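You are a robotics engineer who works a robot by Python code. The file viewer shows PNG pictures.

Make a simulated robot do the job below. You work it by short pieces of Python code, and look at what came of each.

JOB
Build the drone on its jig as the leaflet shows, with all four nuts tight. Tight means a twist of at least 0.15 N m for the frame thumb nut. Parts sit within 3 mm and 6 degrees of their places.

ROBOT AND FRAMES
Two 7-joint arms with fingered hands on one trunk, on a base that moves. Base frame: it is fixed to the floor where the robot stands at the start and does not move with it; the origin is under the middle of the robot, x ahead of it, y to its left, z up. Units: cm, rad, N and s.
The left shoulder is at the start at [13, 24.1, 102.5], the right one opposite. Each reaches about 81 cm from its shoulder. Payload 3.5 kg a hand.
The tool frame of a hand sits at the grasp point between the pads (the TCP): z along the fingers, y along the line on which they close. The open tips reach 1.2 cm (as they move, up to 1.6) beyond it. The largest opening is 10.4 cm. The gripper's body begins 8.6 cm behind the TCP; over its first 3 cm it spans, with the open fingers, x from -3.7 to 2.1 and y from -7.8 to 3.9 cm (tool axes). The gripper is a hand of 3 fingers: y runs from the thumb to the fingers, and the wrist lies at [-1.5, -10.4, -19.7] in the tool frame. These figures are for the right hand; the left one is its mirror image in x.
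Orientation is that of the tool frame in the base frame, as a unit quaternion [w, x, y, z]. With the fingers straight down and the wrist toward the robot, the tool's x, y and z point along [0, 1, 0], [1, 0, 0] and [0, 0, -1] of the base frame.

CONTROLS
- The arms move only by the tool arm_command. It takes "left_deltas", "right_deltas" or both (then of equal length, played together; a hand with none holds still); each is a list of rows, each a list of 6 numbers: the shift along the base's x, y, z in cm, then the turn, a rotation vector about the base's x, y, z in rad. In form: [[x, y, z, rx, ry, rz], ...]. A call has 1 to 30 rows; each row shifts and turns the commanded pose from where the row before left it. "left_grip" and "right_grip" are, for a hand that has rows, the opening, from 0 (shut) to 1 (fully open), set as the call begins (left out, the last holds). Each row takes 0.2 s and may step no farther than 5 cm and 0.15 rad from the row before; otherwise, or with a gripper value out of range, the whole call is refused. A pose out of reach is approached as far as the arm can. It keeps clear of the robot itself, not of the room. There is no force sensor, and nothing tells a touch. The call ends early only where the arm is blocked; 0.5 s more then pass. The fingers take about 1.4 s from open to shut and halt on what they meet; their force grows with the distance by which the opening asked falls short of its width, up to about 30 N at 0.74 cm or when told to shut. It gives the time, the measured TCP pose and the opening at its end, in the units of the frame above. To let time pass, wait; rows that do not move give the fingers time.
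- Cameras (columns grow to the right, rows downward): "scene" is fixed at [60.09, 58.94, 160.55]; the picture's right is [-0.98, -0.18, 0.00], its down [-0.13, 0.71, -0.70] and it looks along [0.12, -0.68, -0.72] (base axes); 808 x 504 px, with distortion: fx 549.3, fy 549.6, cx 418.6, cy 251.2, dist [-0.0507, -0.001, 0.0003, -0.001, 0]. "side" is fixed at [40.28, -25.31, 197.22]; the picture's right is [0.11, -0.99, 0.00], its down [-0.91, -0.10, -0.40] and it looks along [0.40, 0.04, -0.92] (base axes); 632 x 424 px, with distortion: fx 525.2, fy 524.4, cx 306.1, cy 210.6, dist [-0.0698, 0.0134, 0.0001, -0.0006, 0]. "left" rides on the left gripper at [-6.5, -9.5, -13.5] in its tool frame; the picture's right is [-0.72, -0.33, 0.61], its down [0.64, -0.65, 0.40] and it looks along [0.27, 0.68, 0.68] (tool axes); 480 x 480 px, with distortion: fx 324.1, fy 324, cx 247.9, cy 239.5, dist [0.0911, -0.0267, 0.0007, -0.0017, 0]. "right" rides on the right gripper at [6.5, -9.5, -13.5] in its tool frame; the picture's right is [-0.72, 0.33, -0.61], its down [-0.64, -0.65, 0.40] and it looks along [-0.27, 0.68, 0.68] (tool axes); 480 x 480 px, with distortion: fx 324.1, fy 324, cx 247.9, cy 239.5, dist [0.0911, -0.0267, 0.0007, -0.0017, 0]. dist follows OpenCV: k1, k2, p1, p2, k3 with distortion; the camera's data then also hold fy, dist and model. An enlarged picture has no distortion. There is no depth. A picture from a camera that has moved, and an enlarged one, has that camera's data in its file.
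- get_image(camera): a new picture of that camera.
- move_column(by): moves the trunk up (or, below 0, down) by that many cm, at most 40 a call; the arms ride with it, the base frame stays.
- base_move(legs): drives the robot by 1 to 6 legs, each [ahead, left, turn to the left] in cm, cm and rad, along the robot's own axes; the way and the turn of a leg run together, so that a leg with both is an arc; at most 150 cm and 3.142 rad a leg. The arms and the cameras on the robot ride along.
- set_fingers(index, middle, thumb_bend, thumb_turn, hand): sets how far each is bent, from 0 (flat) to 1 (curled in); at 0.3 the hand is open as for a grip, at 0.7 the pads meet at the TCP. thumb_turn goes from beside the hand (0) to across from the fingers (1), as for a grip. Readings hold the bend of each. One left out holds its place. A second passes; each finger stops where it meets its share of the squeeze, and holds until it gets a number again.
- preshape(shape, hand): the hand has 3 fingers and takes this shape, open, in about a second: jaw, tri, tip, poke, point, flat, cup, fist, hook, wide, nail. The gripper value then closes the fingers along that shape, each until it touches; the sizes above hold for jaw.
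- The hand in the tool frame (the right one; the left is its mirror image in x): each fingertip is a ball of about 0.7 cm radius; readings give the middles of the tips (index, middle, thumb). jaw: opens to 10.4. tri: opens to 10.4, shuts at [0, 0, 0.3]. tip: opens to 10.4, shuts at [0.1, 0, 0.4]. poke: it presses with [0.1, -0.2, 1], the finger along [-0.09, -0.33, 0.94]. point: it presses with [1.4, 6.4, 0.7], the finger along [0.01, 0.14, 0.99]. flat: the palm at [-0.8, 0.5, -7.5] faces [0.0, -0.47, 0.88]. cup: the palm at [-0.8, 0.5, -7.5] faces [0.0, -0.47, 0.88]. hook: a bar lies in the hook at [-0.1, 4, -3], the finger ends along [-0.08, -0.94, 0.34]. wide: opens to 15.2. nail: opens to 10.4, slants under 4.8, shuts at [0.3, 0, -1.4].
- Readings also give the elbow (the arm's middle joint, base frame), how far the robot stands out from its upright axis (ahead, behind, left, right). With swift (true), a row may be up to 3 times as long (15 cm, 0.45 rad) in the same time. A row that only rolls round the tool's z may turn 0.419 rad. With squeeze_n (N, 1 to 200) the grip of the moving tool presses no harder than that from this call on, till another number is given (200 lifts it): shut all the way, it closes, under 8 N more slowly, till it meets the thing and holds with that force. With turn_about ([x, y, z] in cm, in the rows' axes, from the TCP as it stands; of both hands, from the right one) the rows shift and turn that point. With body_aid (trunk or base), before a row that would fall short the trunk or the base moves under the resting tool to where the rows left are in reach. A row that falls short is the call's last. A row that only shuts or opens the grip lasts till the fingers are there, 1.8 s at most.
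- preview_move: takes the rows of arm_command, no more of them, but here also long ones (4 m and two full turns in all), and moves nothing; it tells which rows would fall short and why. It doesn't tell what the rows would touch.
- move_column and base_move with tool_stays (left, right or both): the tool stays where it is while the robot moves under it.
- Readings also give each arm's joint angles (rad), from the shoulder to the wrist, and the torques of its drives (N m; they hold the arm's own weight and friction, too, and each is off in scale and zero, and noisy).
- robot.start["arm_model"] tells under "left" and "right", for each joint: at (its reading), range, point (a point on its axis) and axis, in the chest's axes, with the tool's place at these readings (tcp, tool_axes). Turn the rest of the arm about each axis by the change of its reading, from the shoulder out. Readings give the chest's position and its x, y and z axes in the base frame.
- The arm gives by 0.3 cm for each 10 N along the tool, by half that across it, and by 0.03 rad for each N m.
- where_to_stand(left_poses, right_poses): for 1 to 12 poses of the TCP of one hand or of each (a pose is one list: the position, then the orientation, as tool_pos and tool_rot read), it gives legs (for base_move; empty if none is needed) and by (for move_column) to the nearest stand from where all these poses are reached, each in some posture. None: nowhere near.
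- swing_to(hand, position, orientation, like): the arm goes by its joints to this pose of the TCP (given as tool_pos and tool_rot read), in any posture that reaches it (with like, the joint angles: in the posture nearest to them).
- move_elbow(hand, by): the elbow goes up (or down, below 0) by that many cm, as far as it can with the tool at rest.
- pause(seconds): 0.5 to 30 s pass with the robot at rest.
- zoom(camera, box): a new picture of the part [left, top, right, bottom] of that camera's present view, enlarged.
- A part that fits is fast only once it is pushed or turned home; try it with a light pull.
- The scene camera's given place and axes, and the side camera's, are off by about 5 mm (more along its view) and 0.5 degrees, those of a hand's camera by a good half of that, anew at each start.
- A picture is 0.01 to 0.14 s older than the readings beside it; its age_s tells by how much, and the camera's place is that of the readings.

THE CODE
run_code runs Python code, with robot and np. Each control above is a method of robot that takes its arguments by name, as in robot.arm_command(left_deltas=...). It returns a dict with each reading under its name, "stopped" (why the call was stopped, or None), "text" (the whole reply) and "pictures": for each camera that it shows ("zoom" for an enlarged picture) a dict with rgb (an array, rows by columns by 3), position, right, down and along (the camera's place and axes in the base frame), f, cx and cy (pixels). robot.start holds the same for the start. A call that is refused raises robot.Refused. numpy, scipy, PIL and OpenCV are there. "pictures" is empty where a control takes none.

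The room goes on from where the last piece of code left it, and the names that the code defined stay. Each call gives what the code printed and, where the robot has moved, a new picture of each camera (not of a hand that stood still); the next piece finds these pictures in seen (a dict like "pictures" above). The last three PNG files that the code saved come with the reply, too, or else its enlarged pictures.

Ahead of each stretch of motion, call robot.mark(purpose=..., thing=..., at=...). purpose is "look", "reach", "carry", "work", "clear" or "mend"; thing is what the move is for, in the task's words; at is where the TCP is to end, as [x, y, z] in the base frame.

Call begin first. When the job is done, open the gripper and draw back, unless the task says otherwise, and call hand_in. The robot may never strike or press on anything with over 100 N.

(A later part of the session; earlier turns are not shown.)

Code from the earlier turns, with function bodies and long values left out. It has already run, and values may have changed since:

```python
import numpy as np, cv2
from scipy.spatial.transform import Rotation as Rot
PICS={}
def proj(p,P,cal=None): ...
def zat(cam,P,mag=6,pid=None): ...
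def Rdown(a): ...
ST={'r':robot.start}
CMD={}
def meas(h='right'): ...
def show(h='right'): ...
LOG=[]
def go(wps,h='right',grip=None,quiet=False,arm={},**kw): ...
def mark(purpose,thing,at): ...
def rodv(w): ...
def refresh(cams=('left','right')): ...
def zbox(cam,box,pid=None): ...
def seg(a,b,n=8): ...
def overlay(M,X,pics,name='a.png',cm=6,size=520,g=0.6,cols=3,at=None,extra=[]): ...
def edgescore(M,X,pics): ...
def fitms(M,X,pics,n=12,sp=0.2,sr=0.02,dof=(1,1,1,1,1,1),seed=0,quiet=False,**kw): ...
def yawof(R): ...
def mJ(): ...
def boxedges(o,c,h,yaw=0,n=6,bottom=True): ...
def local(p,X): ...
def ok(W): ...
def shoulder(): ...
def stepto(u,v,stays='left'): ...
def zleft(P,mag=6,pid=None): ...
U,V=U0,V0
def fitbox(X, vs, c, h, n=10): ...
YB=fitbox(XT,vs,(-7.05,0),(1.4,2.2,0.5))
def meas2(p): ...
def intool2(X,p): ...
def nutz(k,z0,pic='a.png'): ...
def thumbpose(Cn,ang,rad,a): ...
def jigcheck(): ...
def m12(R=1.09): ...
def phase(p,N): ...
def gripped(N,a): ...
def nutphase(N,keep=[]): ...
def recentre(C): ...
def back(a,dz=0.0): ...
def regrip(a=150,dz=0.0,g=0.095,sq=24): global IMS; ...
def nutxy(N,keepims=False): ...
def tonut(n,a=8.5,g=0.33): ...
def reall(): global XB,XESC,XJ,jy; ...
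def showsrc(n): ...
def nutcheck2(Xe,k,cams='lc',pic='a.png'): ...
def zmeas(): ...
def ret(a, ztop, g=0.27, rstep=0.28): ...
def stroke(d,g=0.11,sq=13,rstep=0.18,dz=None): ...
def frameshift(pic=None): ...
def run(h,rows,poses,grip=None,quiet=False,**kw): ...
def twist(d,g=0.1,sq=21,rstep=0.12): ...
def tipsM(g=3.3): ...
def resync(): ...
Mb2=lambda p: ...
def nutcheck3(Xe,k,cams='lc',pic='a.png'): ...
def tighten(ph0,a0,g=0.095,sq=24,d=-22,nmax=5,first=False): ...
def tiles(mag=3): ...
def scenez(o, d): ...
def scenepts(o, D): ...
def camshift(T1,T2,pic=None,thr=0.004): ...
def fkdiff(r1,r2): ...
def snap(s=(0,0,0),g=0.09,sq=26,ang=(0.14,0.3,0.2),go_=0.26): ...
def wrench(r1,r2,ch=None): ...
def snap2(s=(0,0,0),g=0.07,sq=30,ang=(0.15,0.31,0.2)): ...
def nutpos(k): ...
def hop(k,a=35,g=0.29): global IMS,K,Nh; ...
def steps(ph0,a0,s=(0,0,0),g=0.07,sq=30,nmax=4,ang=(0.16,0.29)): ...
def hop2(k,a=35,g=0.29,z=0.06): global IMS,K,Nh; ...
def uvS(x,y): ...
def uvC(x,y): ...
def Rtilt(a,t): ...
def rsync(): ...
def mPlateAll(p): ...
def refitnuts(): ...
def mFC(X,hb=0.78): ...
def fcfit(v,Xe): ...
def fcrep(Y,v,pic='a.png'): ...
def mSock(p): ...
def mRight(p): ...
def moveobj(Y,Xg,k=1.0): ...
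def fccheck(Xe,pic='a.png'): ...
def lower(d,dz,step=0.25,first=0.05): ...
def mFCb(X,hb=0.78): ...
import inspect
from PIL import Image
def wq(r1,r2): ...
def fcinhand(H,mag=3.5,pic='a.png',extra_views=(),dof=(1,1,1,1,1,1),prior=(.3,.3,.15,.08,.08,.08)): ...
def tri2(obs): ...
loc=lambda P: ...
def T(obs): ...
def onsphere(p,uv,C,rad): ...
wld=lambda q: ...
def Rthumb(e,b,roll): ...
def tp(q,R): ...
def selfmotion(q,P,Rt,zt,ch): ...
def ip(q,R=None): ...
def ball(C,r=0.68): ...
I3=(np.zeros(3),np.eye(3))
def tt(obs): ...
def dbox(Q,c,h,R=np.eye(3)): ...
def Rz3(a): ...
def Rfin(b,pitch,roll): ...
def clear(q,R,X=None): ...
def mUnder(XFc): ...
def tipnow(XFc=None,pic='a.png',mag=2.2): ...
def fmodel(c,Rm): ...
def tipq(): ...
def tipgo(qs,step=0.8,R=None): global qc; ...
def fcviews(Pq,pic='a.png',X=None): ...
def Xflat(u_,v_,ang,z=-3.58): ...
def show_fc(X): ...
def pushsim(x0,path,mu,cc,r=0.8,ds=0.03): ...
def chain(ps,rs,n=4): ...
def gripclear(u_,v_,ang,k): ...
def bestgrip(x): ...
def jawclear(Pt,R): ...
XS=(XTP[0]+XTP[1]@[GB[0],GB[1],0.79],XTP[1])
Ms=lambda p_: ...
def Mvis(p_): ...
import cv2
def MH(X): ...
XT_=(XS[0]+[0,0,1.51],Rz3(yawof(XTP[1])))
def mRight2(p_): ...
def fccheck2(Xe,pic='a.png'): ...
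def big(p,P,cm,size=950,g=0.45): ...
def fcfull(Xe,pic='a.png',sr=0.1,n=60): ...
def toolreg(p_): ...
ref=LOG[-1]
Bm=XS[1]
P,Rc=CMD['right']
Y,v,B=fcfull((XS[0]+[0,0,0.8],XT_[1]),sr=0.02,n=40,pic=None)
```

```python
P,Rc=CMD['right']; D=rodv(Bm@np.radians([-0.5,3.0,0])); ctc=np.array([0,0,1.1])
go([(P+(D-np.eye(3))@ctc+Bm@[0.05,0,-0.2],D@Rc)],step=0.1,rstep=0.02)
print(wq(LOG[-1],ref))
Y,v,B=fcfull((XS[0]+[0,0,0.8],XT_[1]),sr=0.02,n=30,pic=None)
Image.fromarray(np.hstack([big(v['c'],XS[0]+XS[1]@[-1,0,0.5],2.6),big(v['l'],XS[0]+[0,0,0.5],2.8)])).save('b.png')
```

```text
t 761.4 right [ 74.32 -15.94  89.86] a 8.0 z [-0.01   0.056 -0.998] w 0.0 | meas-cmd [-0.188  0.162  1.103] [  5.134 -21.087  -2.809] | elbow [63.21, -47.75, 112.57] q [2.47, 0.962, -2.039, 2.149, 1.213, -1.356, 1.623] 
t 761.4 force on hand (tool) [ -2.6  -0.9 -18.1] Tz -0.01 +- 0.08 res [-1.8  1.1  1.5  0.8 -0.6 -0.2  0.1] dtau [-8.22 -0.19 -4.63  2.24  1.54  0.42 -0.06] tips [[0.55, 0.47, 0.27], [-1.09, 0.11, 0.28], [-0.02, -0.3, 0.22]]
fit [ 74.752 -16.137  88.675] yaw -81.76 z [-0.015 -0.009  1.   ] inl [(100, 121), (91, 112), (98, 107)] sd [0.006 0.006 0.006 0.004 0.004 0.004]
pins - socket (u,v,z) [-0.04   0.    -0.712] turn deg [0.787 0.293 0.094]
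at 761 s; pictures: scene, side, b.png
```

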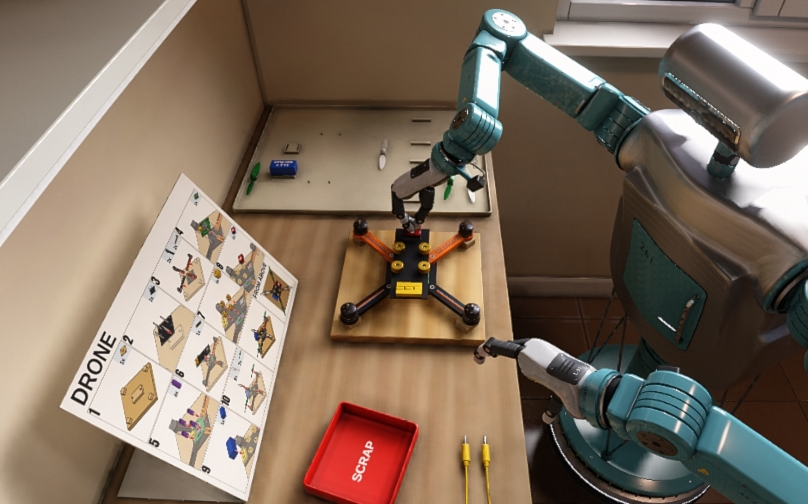

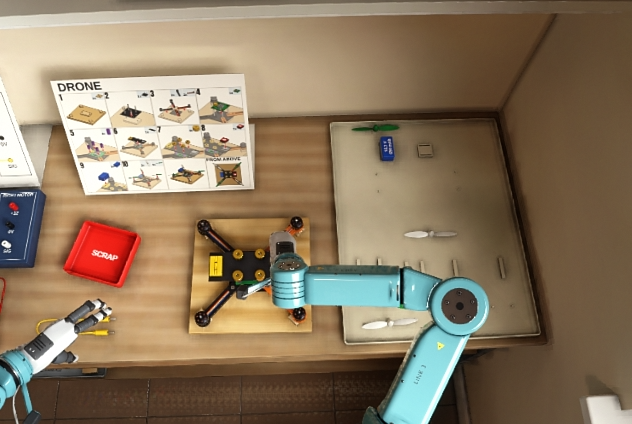

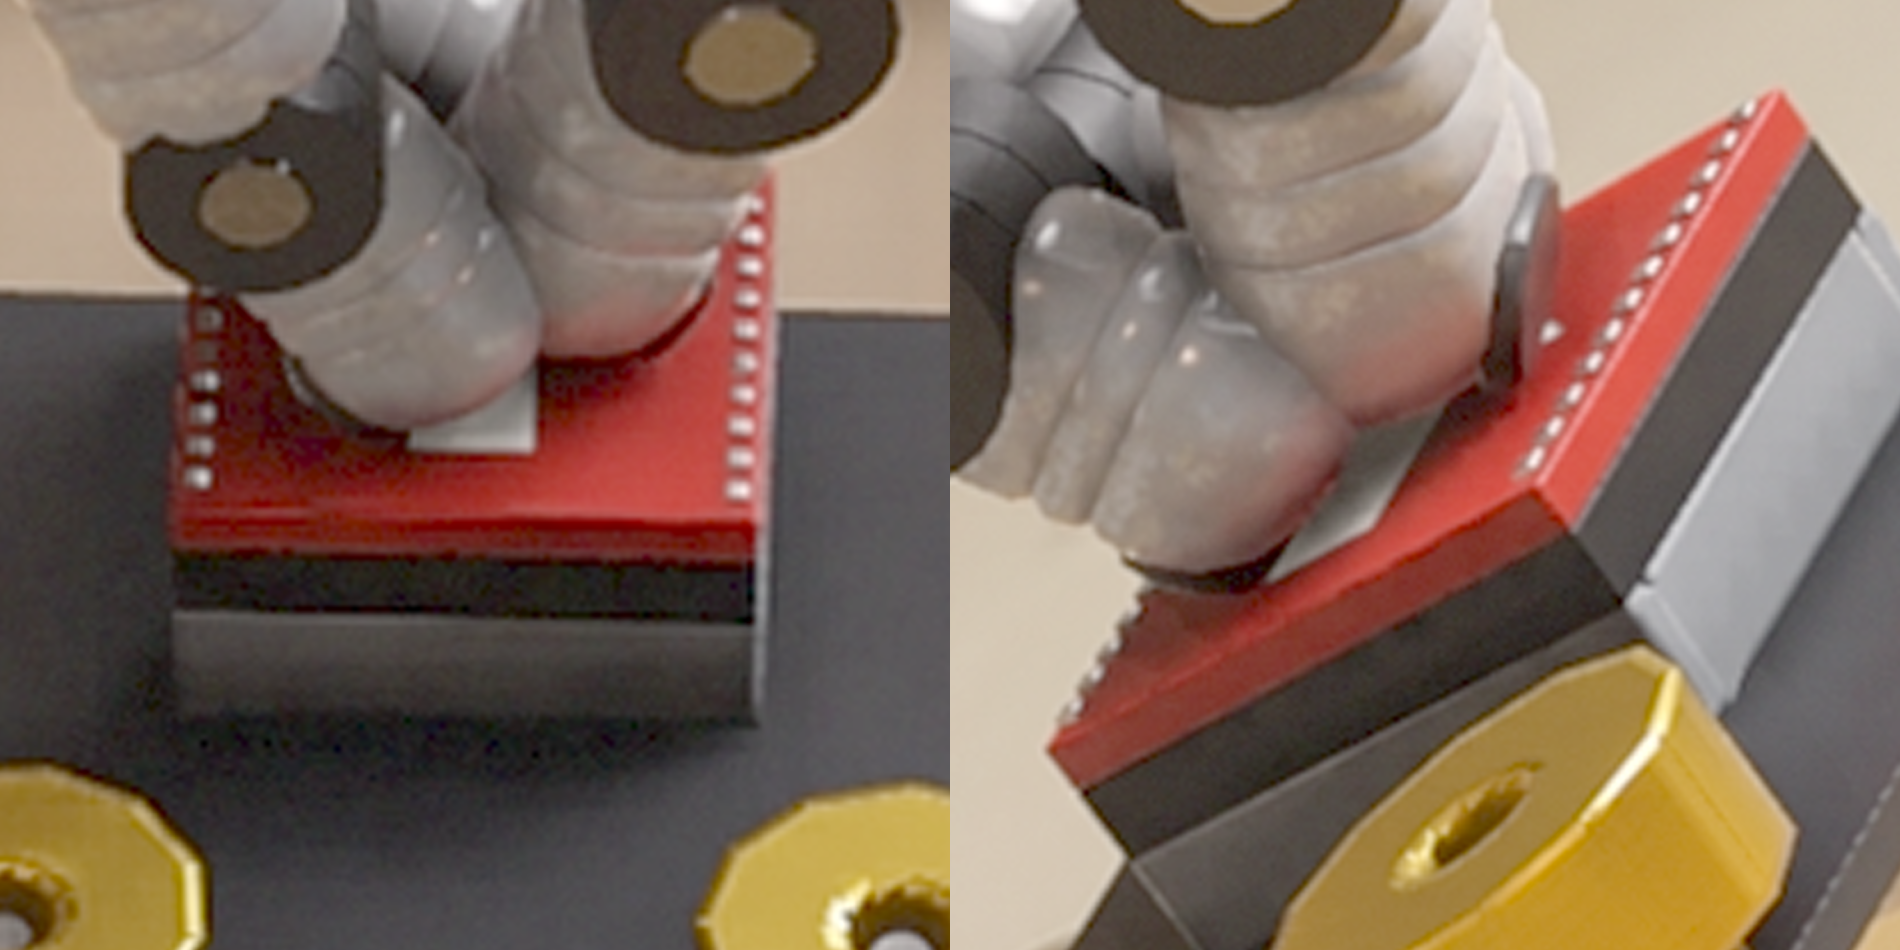

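```python
p1=zbox('side',[158,155,258,195]) if False else None
r1=robot.zoom(camera='side',box=[68,150,168,200])['pictures']['zoom']['rgb']
r2=robot.zoom(camera='side',box=[158,148,258,198])['pictures']['zoom']['rgb']
r3=robot.zoom(camera='right',box=[140,20,260,130])['pictures']['zoom']['rgb']
r4=robot.zoom(camera='scene',box=[205,345,285,480])['pictures']['zoom']['rgb']
def rs(im,h): return np.array(Image.fromarray(im).resize((int(im.shape[1]*h/im.shape[0]),h),Image.LANCZOS))
Image.fromarray(np.vstack([rs(r1,640)[:, :1260],rs(r2,640)[:, :1260]])).save('a.png')
Image.fromarray(np.hstack([rs(r3,900),rs(r4,900)])).save('b.png')
Pb=np.array([109.6,-38.4,82.5])
Image.fromarray(np.hstack([big(zat('side',Pb,6),Pb,5,g=0.7),big(zat('scene',Pb,6),Pb,5,g=0.7)])).save('c.png')
```

```text
at 761 s; pictures: a.png, c.png
```

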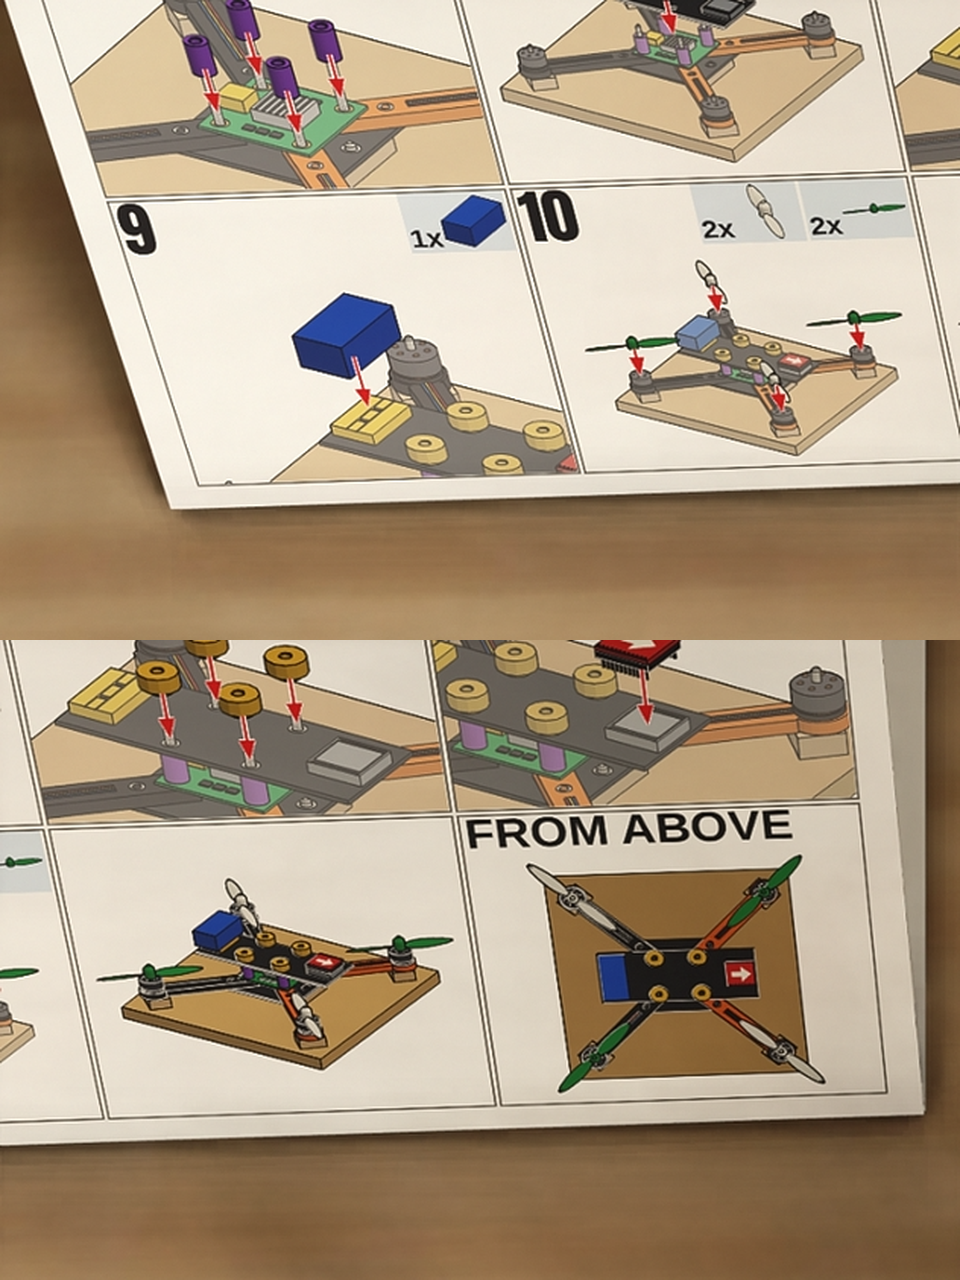

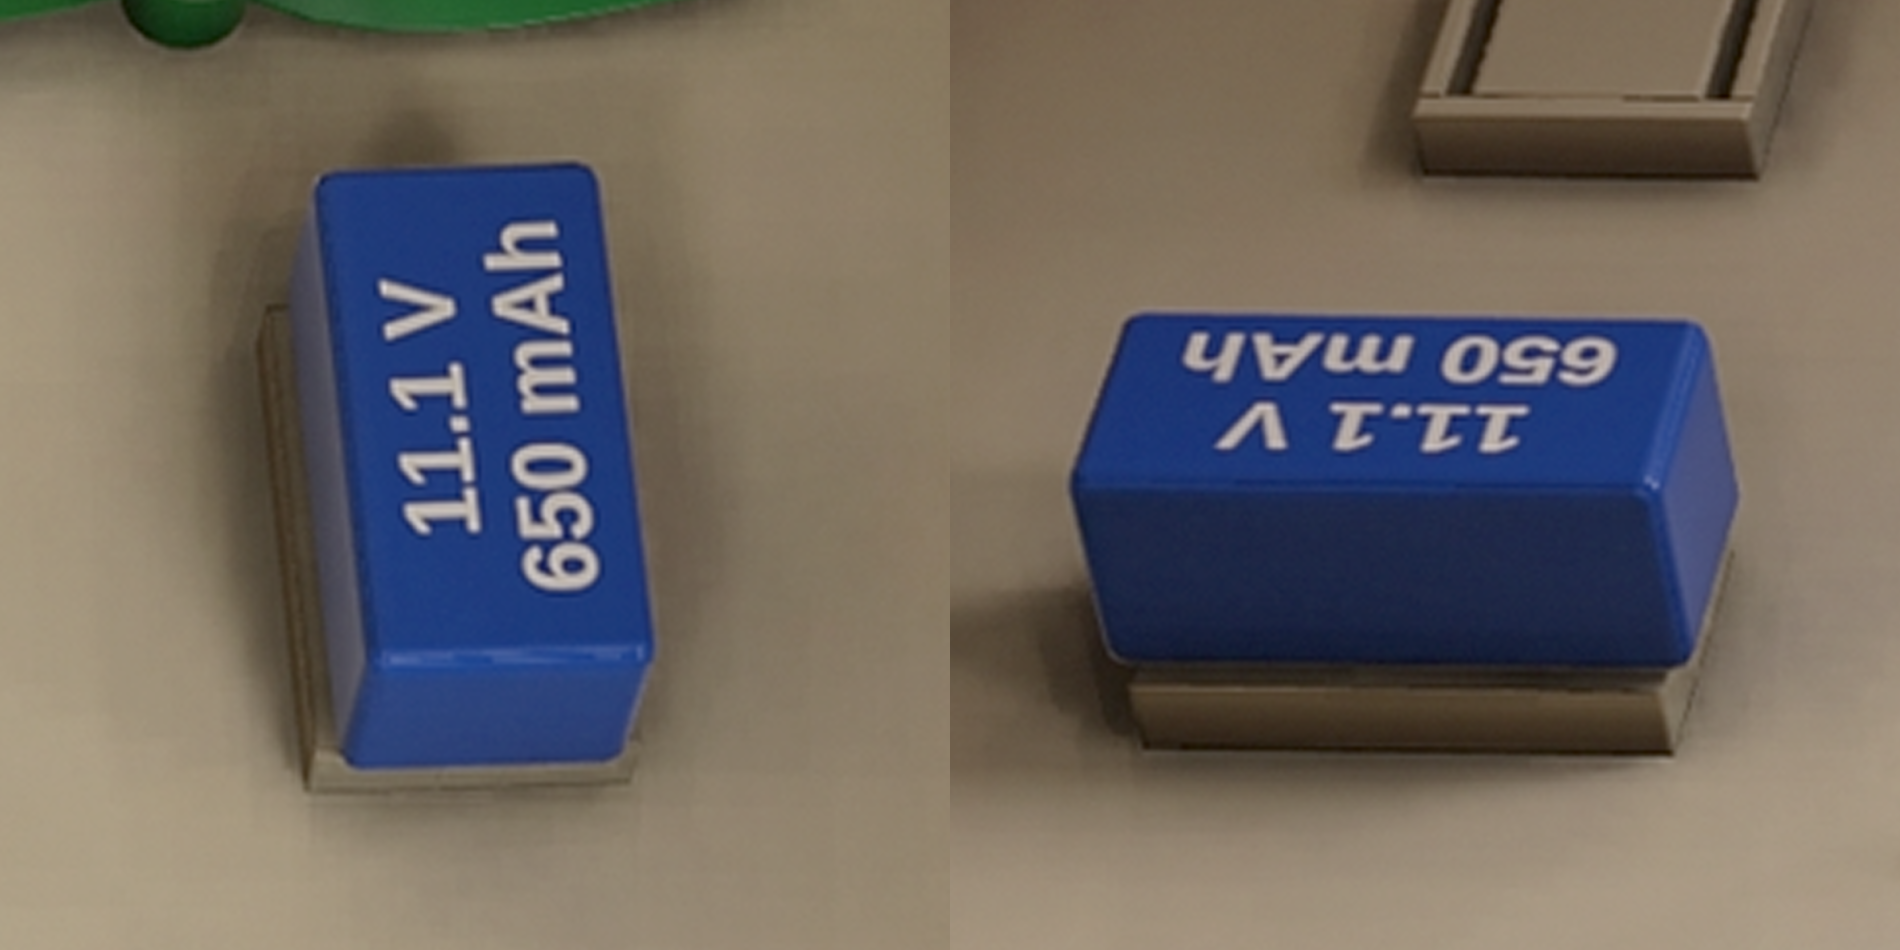

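```python
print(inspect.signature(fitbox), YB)
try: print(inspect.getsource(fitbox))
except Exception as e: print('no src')
Pb=np.array([109.6,-38.4,82.5]); sb,cb=zat('side',Pb,6),zat('scene',Pb,6)
def unbig(p,P,cm,xy,size=950):
    uv=np.array(proj(p,P)).ravel(); s=p['f']/np.linalg.norm(np.array(p['position'])-P)*cm
    return (np.array(xy,float)-size/2)*(2*s)/size+uv
def T2(a,b): return T([(sb,unbig(sb,Pb,5,a)),(cb,unbig(cb,Pb,5,(b[0]-950,b[1])))])
cs={'nl':T2((368,660),(1657,487)),'nr':T2((655,650),(1703,322)),'fl':T2((316,175),(1070,485)),'fr':T2((595,162),(1127,313)),'nlb':T2((343,770),(1690,668)),'standnl':T2((312,757),(1668,686)),'standnlb':T2((308,793),(1673,755)),'standfl':T2((262,308),(1130,683))}
for k,p_ in cs.items(): print(k,p_,(p_@U).round(2),(p_@V).round(2))
print('w',np.linalg.norm(cs['nl']-cs['nr']),np.linalg.norm(cs['fl']-cs['fr']),'l',np.linalg.norm(cs['nl']-cs['fl']),np.linalg.norm(cs['nr']-cs['fr']),'h',np.linalg.norm(cs['nl']-cs['nlb']))
Py=wld((YB[0],YB[1],0.77))
Image.fromarray(np.hstack([big(zat('side',Py,6),Py,3,640,g=0.9),big(zat('scene',Py,6),Py,3,640,g=0.9),big(zleft(Py,6),Py,3,640,g=0.9)])).save('a.png')
```

```text
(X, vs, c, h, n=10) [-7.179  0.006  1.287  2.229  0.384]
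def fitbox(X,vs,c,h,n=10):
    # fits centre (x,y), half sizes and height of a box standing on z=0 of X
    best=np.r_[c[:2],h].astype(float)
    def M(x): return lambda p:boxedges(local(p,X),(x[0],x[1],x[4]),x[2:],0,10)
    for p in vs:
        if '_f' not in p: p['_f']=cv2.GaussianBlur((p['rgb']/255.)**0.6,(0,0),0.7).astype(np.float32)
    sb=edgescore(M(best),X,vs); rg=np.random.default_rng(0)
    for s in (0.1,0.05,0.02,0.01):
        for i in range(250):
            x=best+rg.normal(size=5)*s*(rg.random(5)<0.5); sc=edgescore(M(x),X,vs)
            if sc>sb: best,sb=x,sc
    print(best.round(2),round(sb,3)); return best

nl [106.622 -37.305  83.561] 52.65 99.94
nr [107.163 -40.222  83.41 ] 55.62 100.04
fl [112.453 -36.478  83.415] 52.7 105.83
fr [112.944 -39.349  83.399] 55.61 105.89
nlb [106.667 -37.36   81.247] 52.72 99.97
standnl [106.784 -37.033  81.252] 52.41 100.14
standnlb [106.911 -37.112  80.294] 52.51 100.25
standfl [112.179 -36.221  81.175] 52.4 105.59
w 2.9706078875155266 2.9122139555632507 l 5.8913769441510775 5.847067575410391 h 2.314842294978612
at 761 s; pictures: a.png
```

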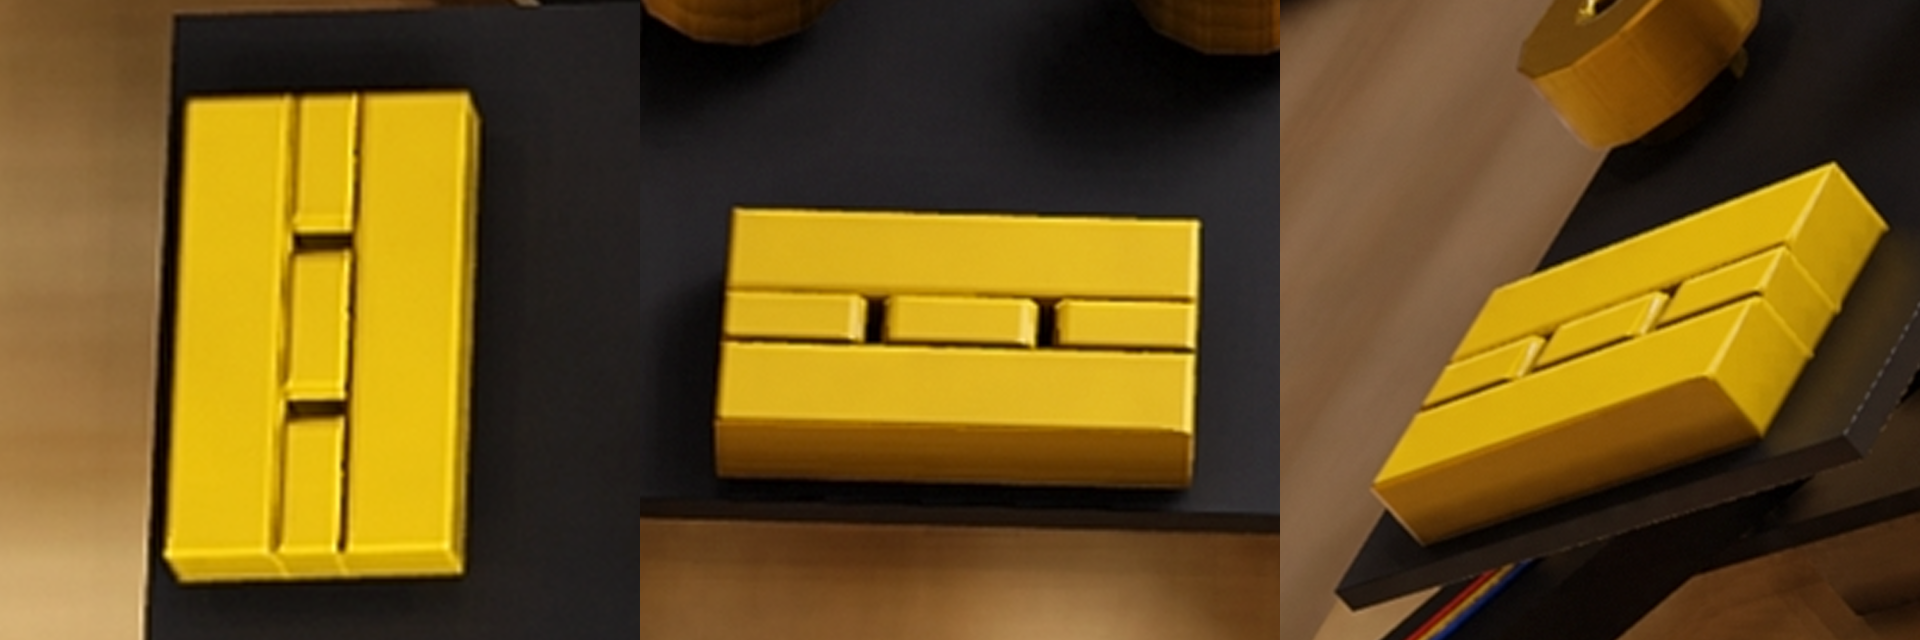

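```python
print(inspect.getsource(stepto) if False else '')
def mBat(X,h=(1.5,3.0,1.12)):
    return lambda p_:boxedges(local(p_,X),(0,0,-h[2]),h,0,14)
XBt=(np.mean([cs[k] for k in('nl','nr','fl','fr')],0),Rz3(-81.5))
XBt=fitms(mBat(XBt),XBt,[sb,cb],n=30,sp=0.1,sr=0.02,rng=(0.15,0.1,0.06,0.04),prior=(.3,.3,.3,.05,.05,.05))
overlay(mBat(XBt),XBt,[sb,cb],name='a.png',cm=5,size=800,at=XBt[0]-[0,0,1])
P,Rc=CMD['right']
aB=yawof(XBt[1])+90
mark('clear','red flight controller',wld((10,1,7)))
go([(P+[0,0,1.3],Rc),(P+[0,0,3.0],Rdown(8))],step=1.2,quiet=True)
mark('reach','blue battery',XBt[0]-[0,0,0.8])
W=[(wld((12,3,7.5)),Rdown(8)),(wld((26,12,7)),Rdown(aB))]
if ok(W): go(W,grip=0.74)
Y,v_,B=None,None,None
vs=[zat('side',XS[0],6),zat('scene',XS[0],6)]; refresh(('left',)); vs.append(zleft(XS[0],6))
Image.fromarray(np.hstack([big(q,XS[0]+[0,0,0.3],3,640,g=0.55) for q in vs])).save('b.png')
```

```text
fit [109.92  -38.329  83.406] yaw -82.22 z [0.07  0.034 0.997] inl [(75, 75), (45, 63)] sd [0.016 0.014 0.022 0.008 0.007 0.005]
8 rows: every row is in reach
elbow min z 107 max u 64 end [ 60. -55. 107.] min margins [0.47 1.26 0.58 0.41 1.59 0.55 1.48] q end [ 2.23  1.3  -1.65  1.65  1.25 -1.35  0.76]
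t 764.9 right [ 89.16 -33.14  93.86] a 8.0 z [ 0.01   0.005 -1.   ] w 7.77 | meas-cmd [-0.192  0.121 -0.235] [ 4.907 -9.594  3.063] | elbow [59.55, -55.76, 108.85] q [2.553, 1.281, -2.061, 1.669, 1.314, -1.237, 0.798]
at 765 s; pictures: scene, right, side, a.png, b.png
```

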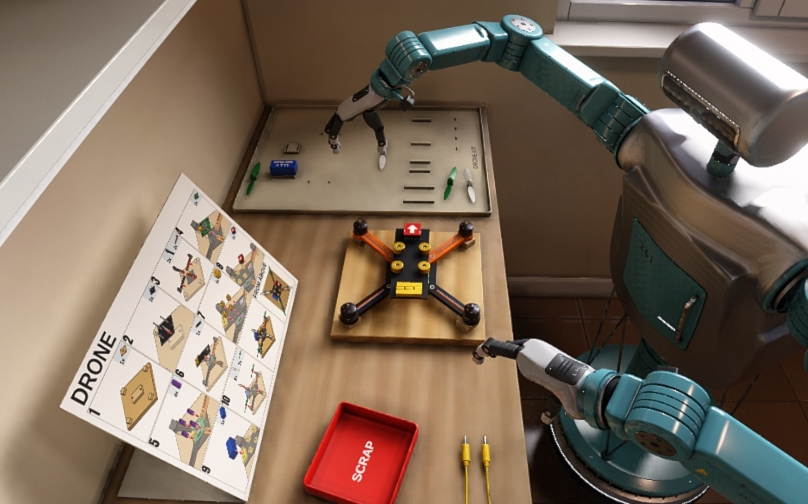

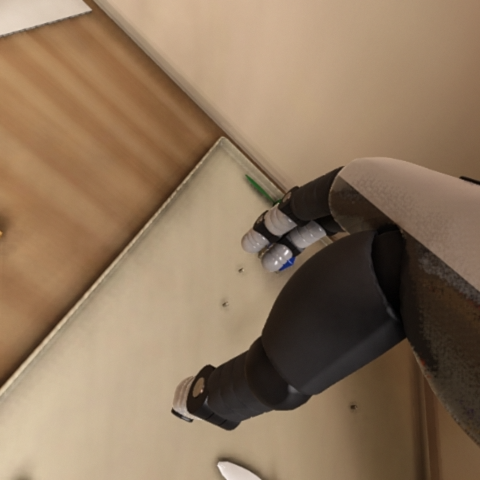

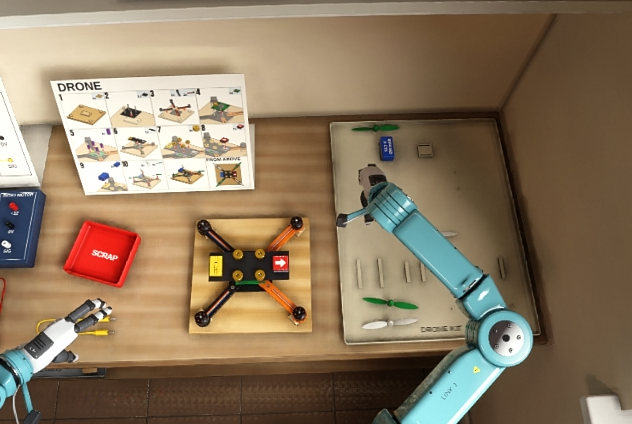

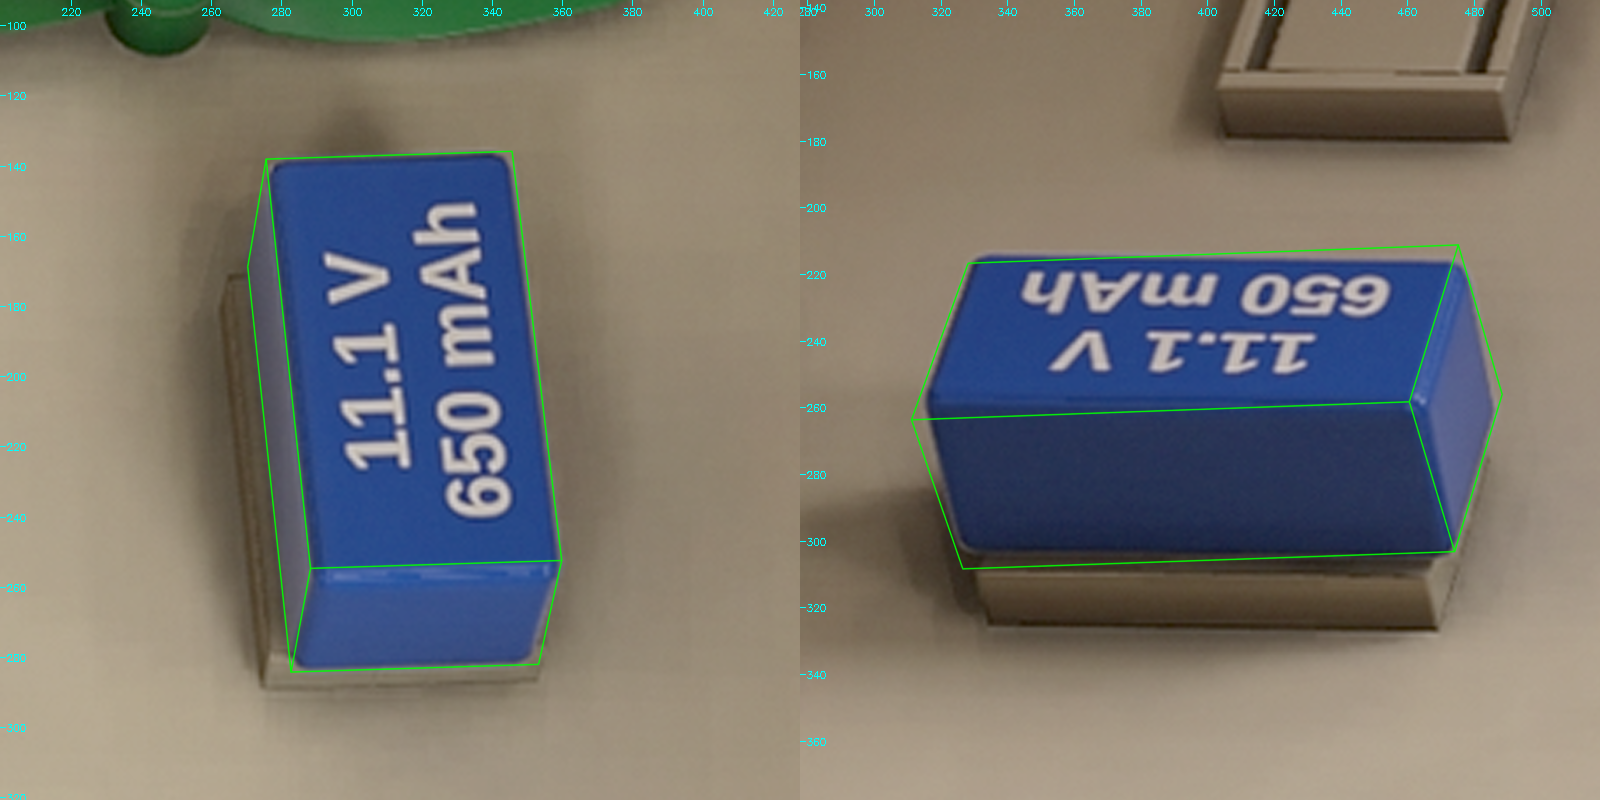

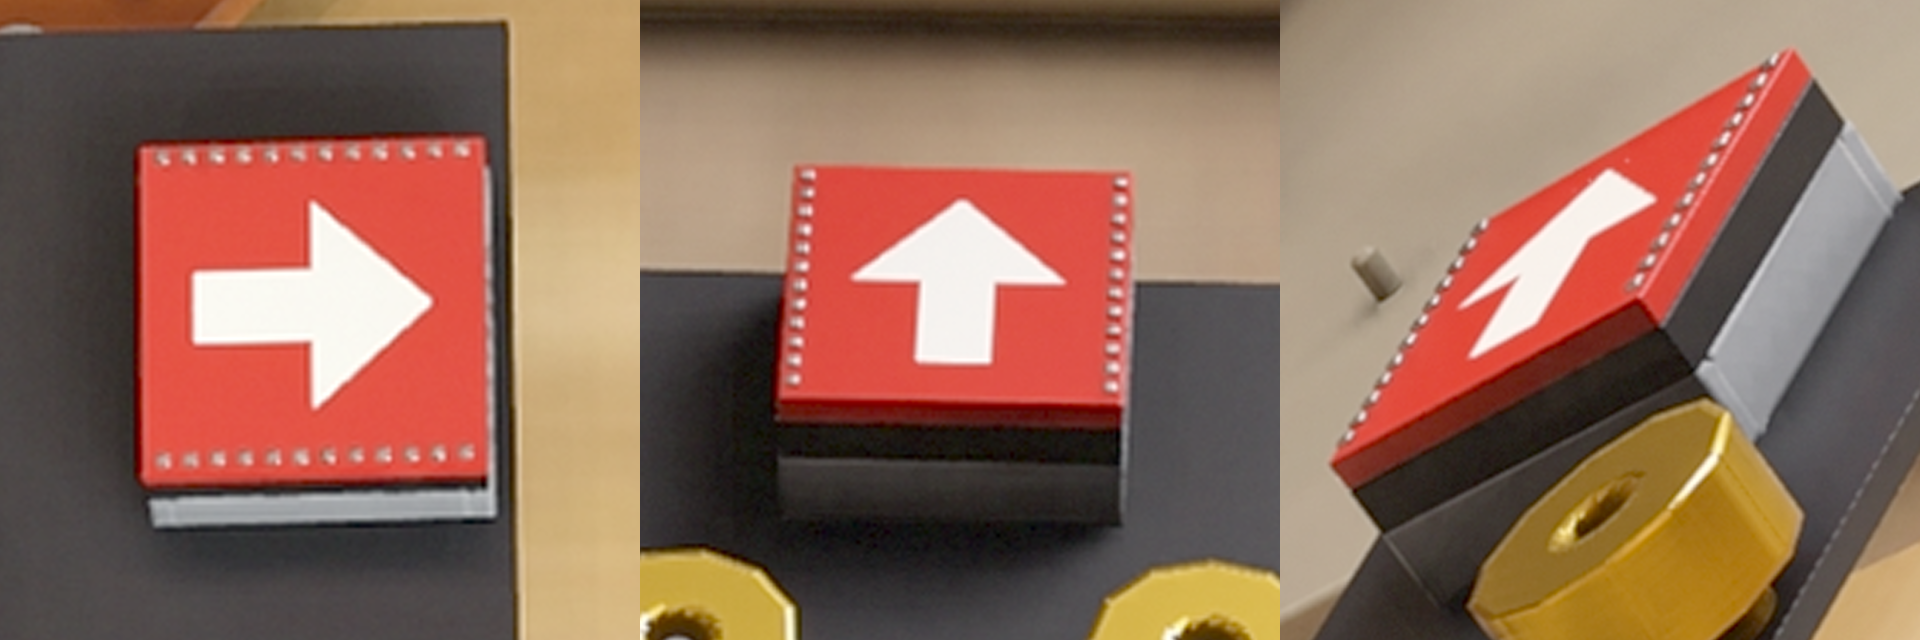

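```python
print(seg((0,0,0),(1,0,0),3))
def rbox(o,h,r,n=14,trim=0.05):
    h=np.array(h,float); hi=h-r; c=np.array([0,0,-h[2]]); o=np.array(o)-c; M=[]
    for ax in range(3):
        a,b=[i for i in range(3) if i!=ax]
        for sa in(1,-1):
            for sb_ in(1,-1):
                e=np.zeros(3); e[a]=sa*hi[a]; e[b]=sb_*hi[b]; w=o-e; w[ax]=0; L=np.linalg.norm(w); w/=L
                t=np.zeros(3); t[a],t[b]=-w[b],w[a]
                for s in(1,-1):
                    nrm=s*t*np.sqrt(1-(r/L)**2)+w*r/L
                    if nrm[a]*sa>0 and nrm[b]*sb_>0:
                        p0=c+e+r*nrm; d=np.zeros(3); d[ax]=hi[ax]-trim
                        M.append(seg(tuple(p0-d),tuple(p0+d),max(4,int(n*hi[ax]/2.8))))
    return M
BH=np.array([1.5,3.0,1.12]); BR=0.15
def mBat(X,h=None,r=None): return lambda p_:rbox(local(p_,X),BH if h is None else h,BR if r is None else r)
def fitgen(build,x0,vs,steps,iters=250,seed=0):
    for p_ in vs:
        if '_f' not in p_: p_['_f']=cv2.GaussianBlur((p_['rgb']/255.)**0.6,(0,0),0.7).astype(np.float32)
    best=np.array(x0,float); sc=edgescore(*build(best),vs); rg=np.random.default_rng(seed)
    for s in (1,0.5,0.2,0.1):
        for i in range(iters):
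            x=best+rg.normal(size=len(best))*s*np.array(steps)*(rg.random(len(best))<0.4); s_=edgescore(*build(x),vs)
            if s_>sc: best,sc=x,s_
    return best,sc
def bb_(x):
    X=(x[:3],Rz3(x[3])@Rot.from_euler('y',x[7],degrees=True).as_matrix()); return mBat(X,x[4:7]),X
x,sc=fitgen(bb_,[109.8,-38.33,83.45,-81.8,1.5,3.0,1.12,0],[sb,cb],[.08,.08,.08,.8,.05,.05,.05,1]); print(x,sc)
overlay(*bb_(x),[sb,cb],name='a.png',cm=4,size=900,at=XBt[0]-[0,0,1])
```

```text
('s', array([0., 0., 0.]), array([1., 0., 0.]), 3)
[109.793 -38.342  83.446 -81.167   1.444   2.949   1.139   0.459] 0.16729198
at 765 s; pictures: a.png
```

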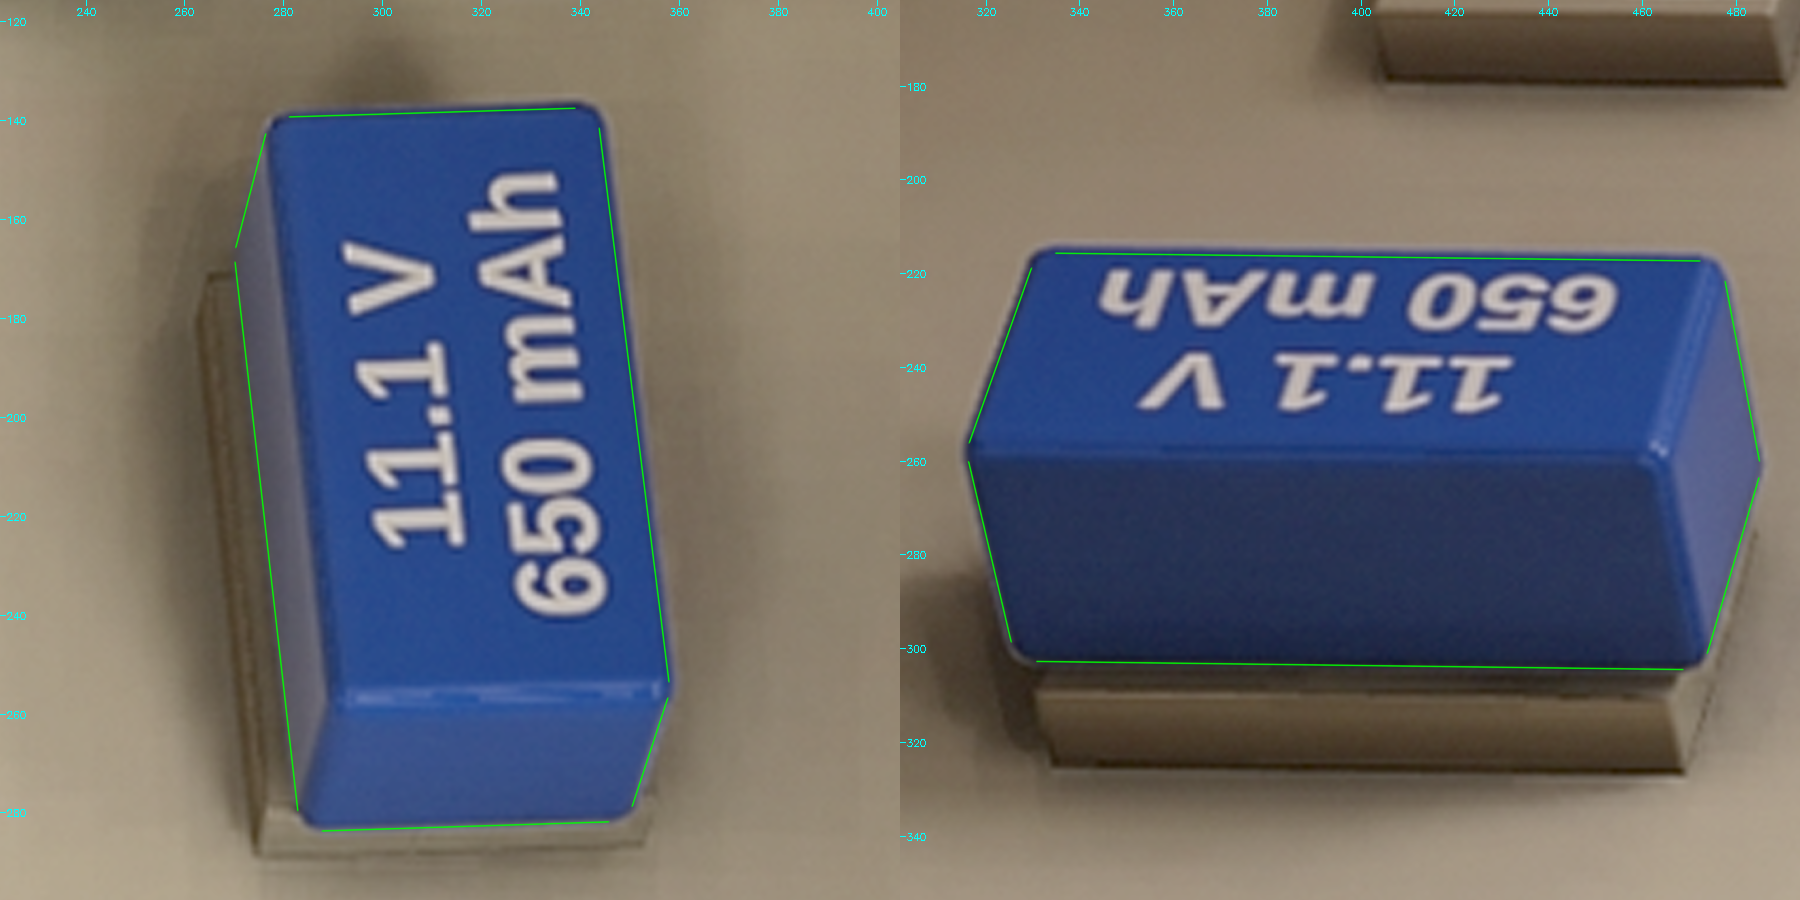

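```python
BH=np.array([1.45,2.96,1.14]); XBt=(x[:3].copy(),Rz3(x[3])); PICS['S_bat2'],PICS['C_bat2']=sb,cb
stepto(44,45.4); show(); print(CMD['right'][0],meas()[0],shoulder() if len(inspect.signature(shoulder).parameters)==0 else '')
aB=yawof(XBt[1])+90; RB=Rdown(aB)
HB=np.array([-0.2,0,-0.75])   # battery top centre in the tool frame
Pg=XBt[0]-RB@HB
W=[(Pg+[0,0,5],RB),(Pg+[0,0,2.6],RB)]
print(Pg,ok(W+[(Pg,RB)]))
```

```text
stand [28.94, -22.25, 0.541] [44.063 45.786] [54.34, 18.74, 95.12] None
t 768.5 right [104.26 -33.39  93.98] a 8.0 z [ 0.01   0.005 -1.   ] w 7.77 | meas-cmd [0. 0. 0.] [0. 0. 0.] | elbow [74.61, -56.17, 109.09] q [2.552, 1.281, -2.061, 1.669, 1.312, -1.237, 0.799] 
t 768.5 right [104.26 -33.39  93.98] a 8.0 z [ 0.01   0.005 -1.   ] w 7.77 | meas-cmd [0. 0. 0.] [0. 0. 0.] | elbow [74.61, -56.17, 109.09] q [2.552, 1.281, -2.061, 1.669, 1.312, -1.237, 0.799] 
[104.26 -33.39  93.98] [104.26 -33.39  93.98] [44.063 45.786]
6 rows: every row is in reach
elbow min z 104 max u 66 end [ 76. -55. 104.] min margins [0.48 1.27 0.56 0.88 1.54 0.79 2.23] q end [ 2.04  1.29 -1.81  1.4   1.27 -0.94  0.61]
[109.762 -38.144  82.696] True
at 769 s; pictures: scene, right, left, side
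```

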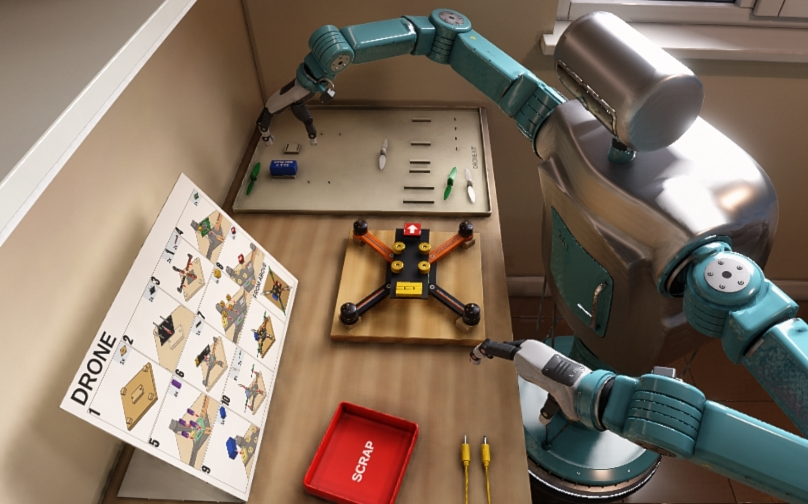

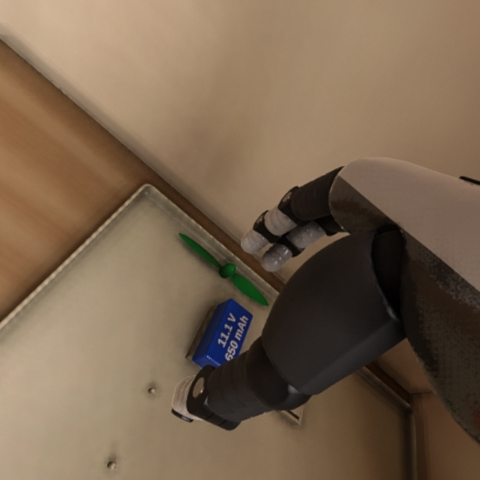

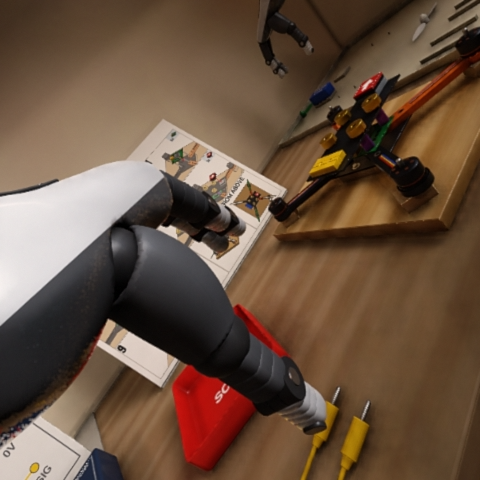

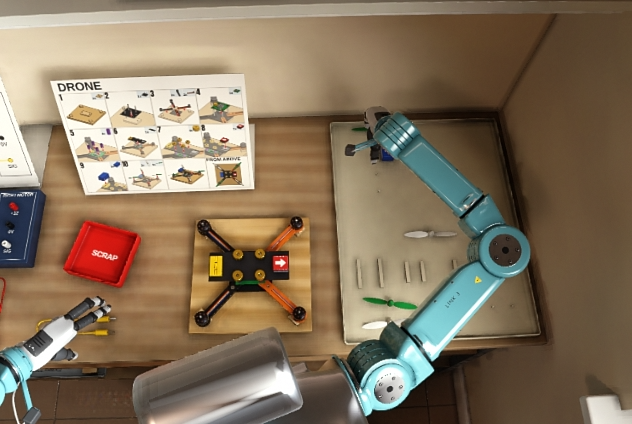

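```python
go(W,grip=0.68,blend=2)
print(ST['r']['right_fingertips'])
refresh(); p=zat('right',XBt[0]-[0,0,1],2.0)
Xr=fitms(mBat(XBt),XBt,[p],n=30,sp=0.2,sr=0.02,dof=(1,1,0,0,0,1),rng=(0.25,0.12,0.06,0.04),prior=(.5,.5,.2,.03,.03,.1))
Xr3=fitms(mBat(Xr),Xr,[p],n=20,sp=0.1,sr=0.01,dof=(1,1,1,0,0,1),rng=(0.12,0.06,0.04),prior=(.4,.4,.3,.03,.03,.1))
print(intool2(Xr,p)[0],intool2(Xr3,p)[0],intool2(XBt,p)[0])
c,Rm=meas2(p); tips=[c+Rm@np.array(t) for t in ST['r']['right_fingertips']]
overlay(mBat(Xr),Xr,[p,zat('scene',XBt[0],6)],name='a.png',cm=6,size=900,extra=[(ball(t),I3) for t in tips])
```

```text
t 769.9 right [109.7  -37.9   85.17] a 8.7 z [ 0.001  0.002 -1.   ] w 7.4 | meas-cmd [-0.062  0.244 -0.126] [ 1.518 -1.3   -2.783] | elbow [75.87, -55.44, 106.01] q [2.323, 1.279, -2.068, 1.419, 1.349, -0.958, 0.614] 
[[0.6, 4.21, 0.4], [-1.08, 4.19, 0.4], [-0.01, -4.24, 0.44]]
fit [109.703 -38.311  83.446] yaw -81.77 z [0. 0. 1.] inl [(37, 38)] sd [0.018 0.011 0.006]
fit [109.654 -38.285  83.528] yaw -81.89 z [0. 0. 1.] inl [(38, 40)] sd [0.036 0.019 0.055 0.006]
[-0.436 -0.286  1.631] [-0.404 -0.33   1.55 ] [-0.48  -0.202  1.632]
at 770 s; pictures: scene, right, side, a.png
```

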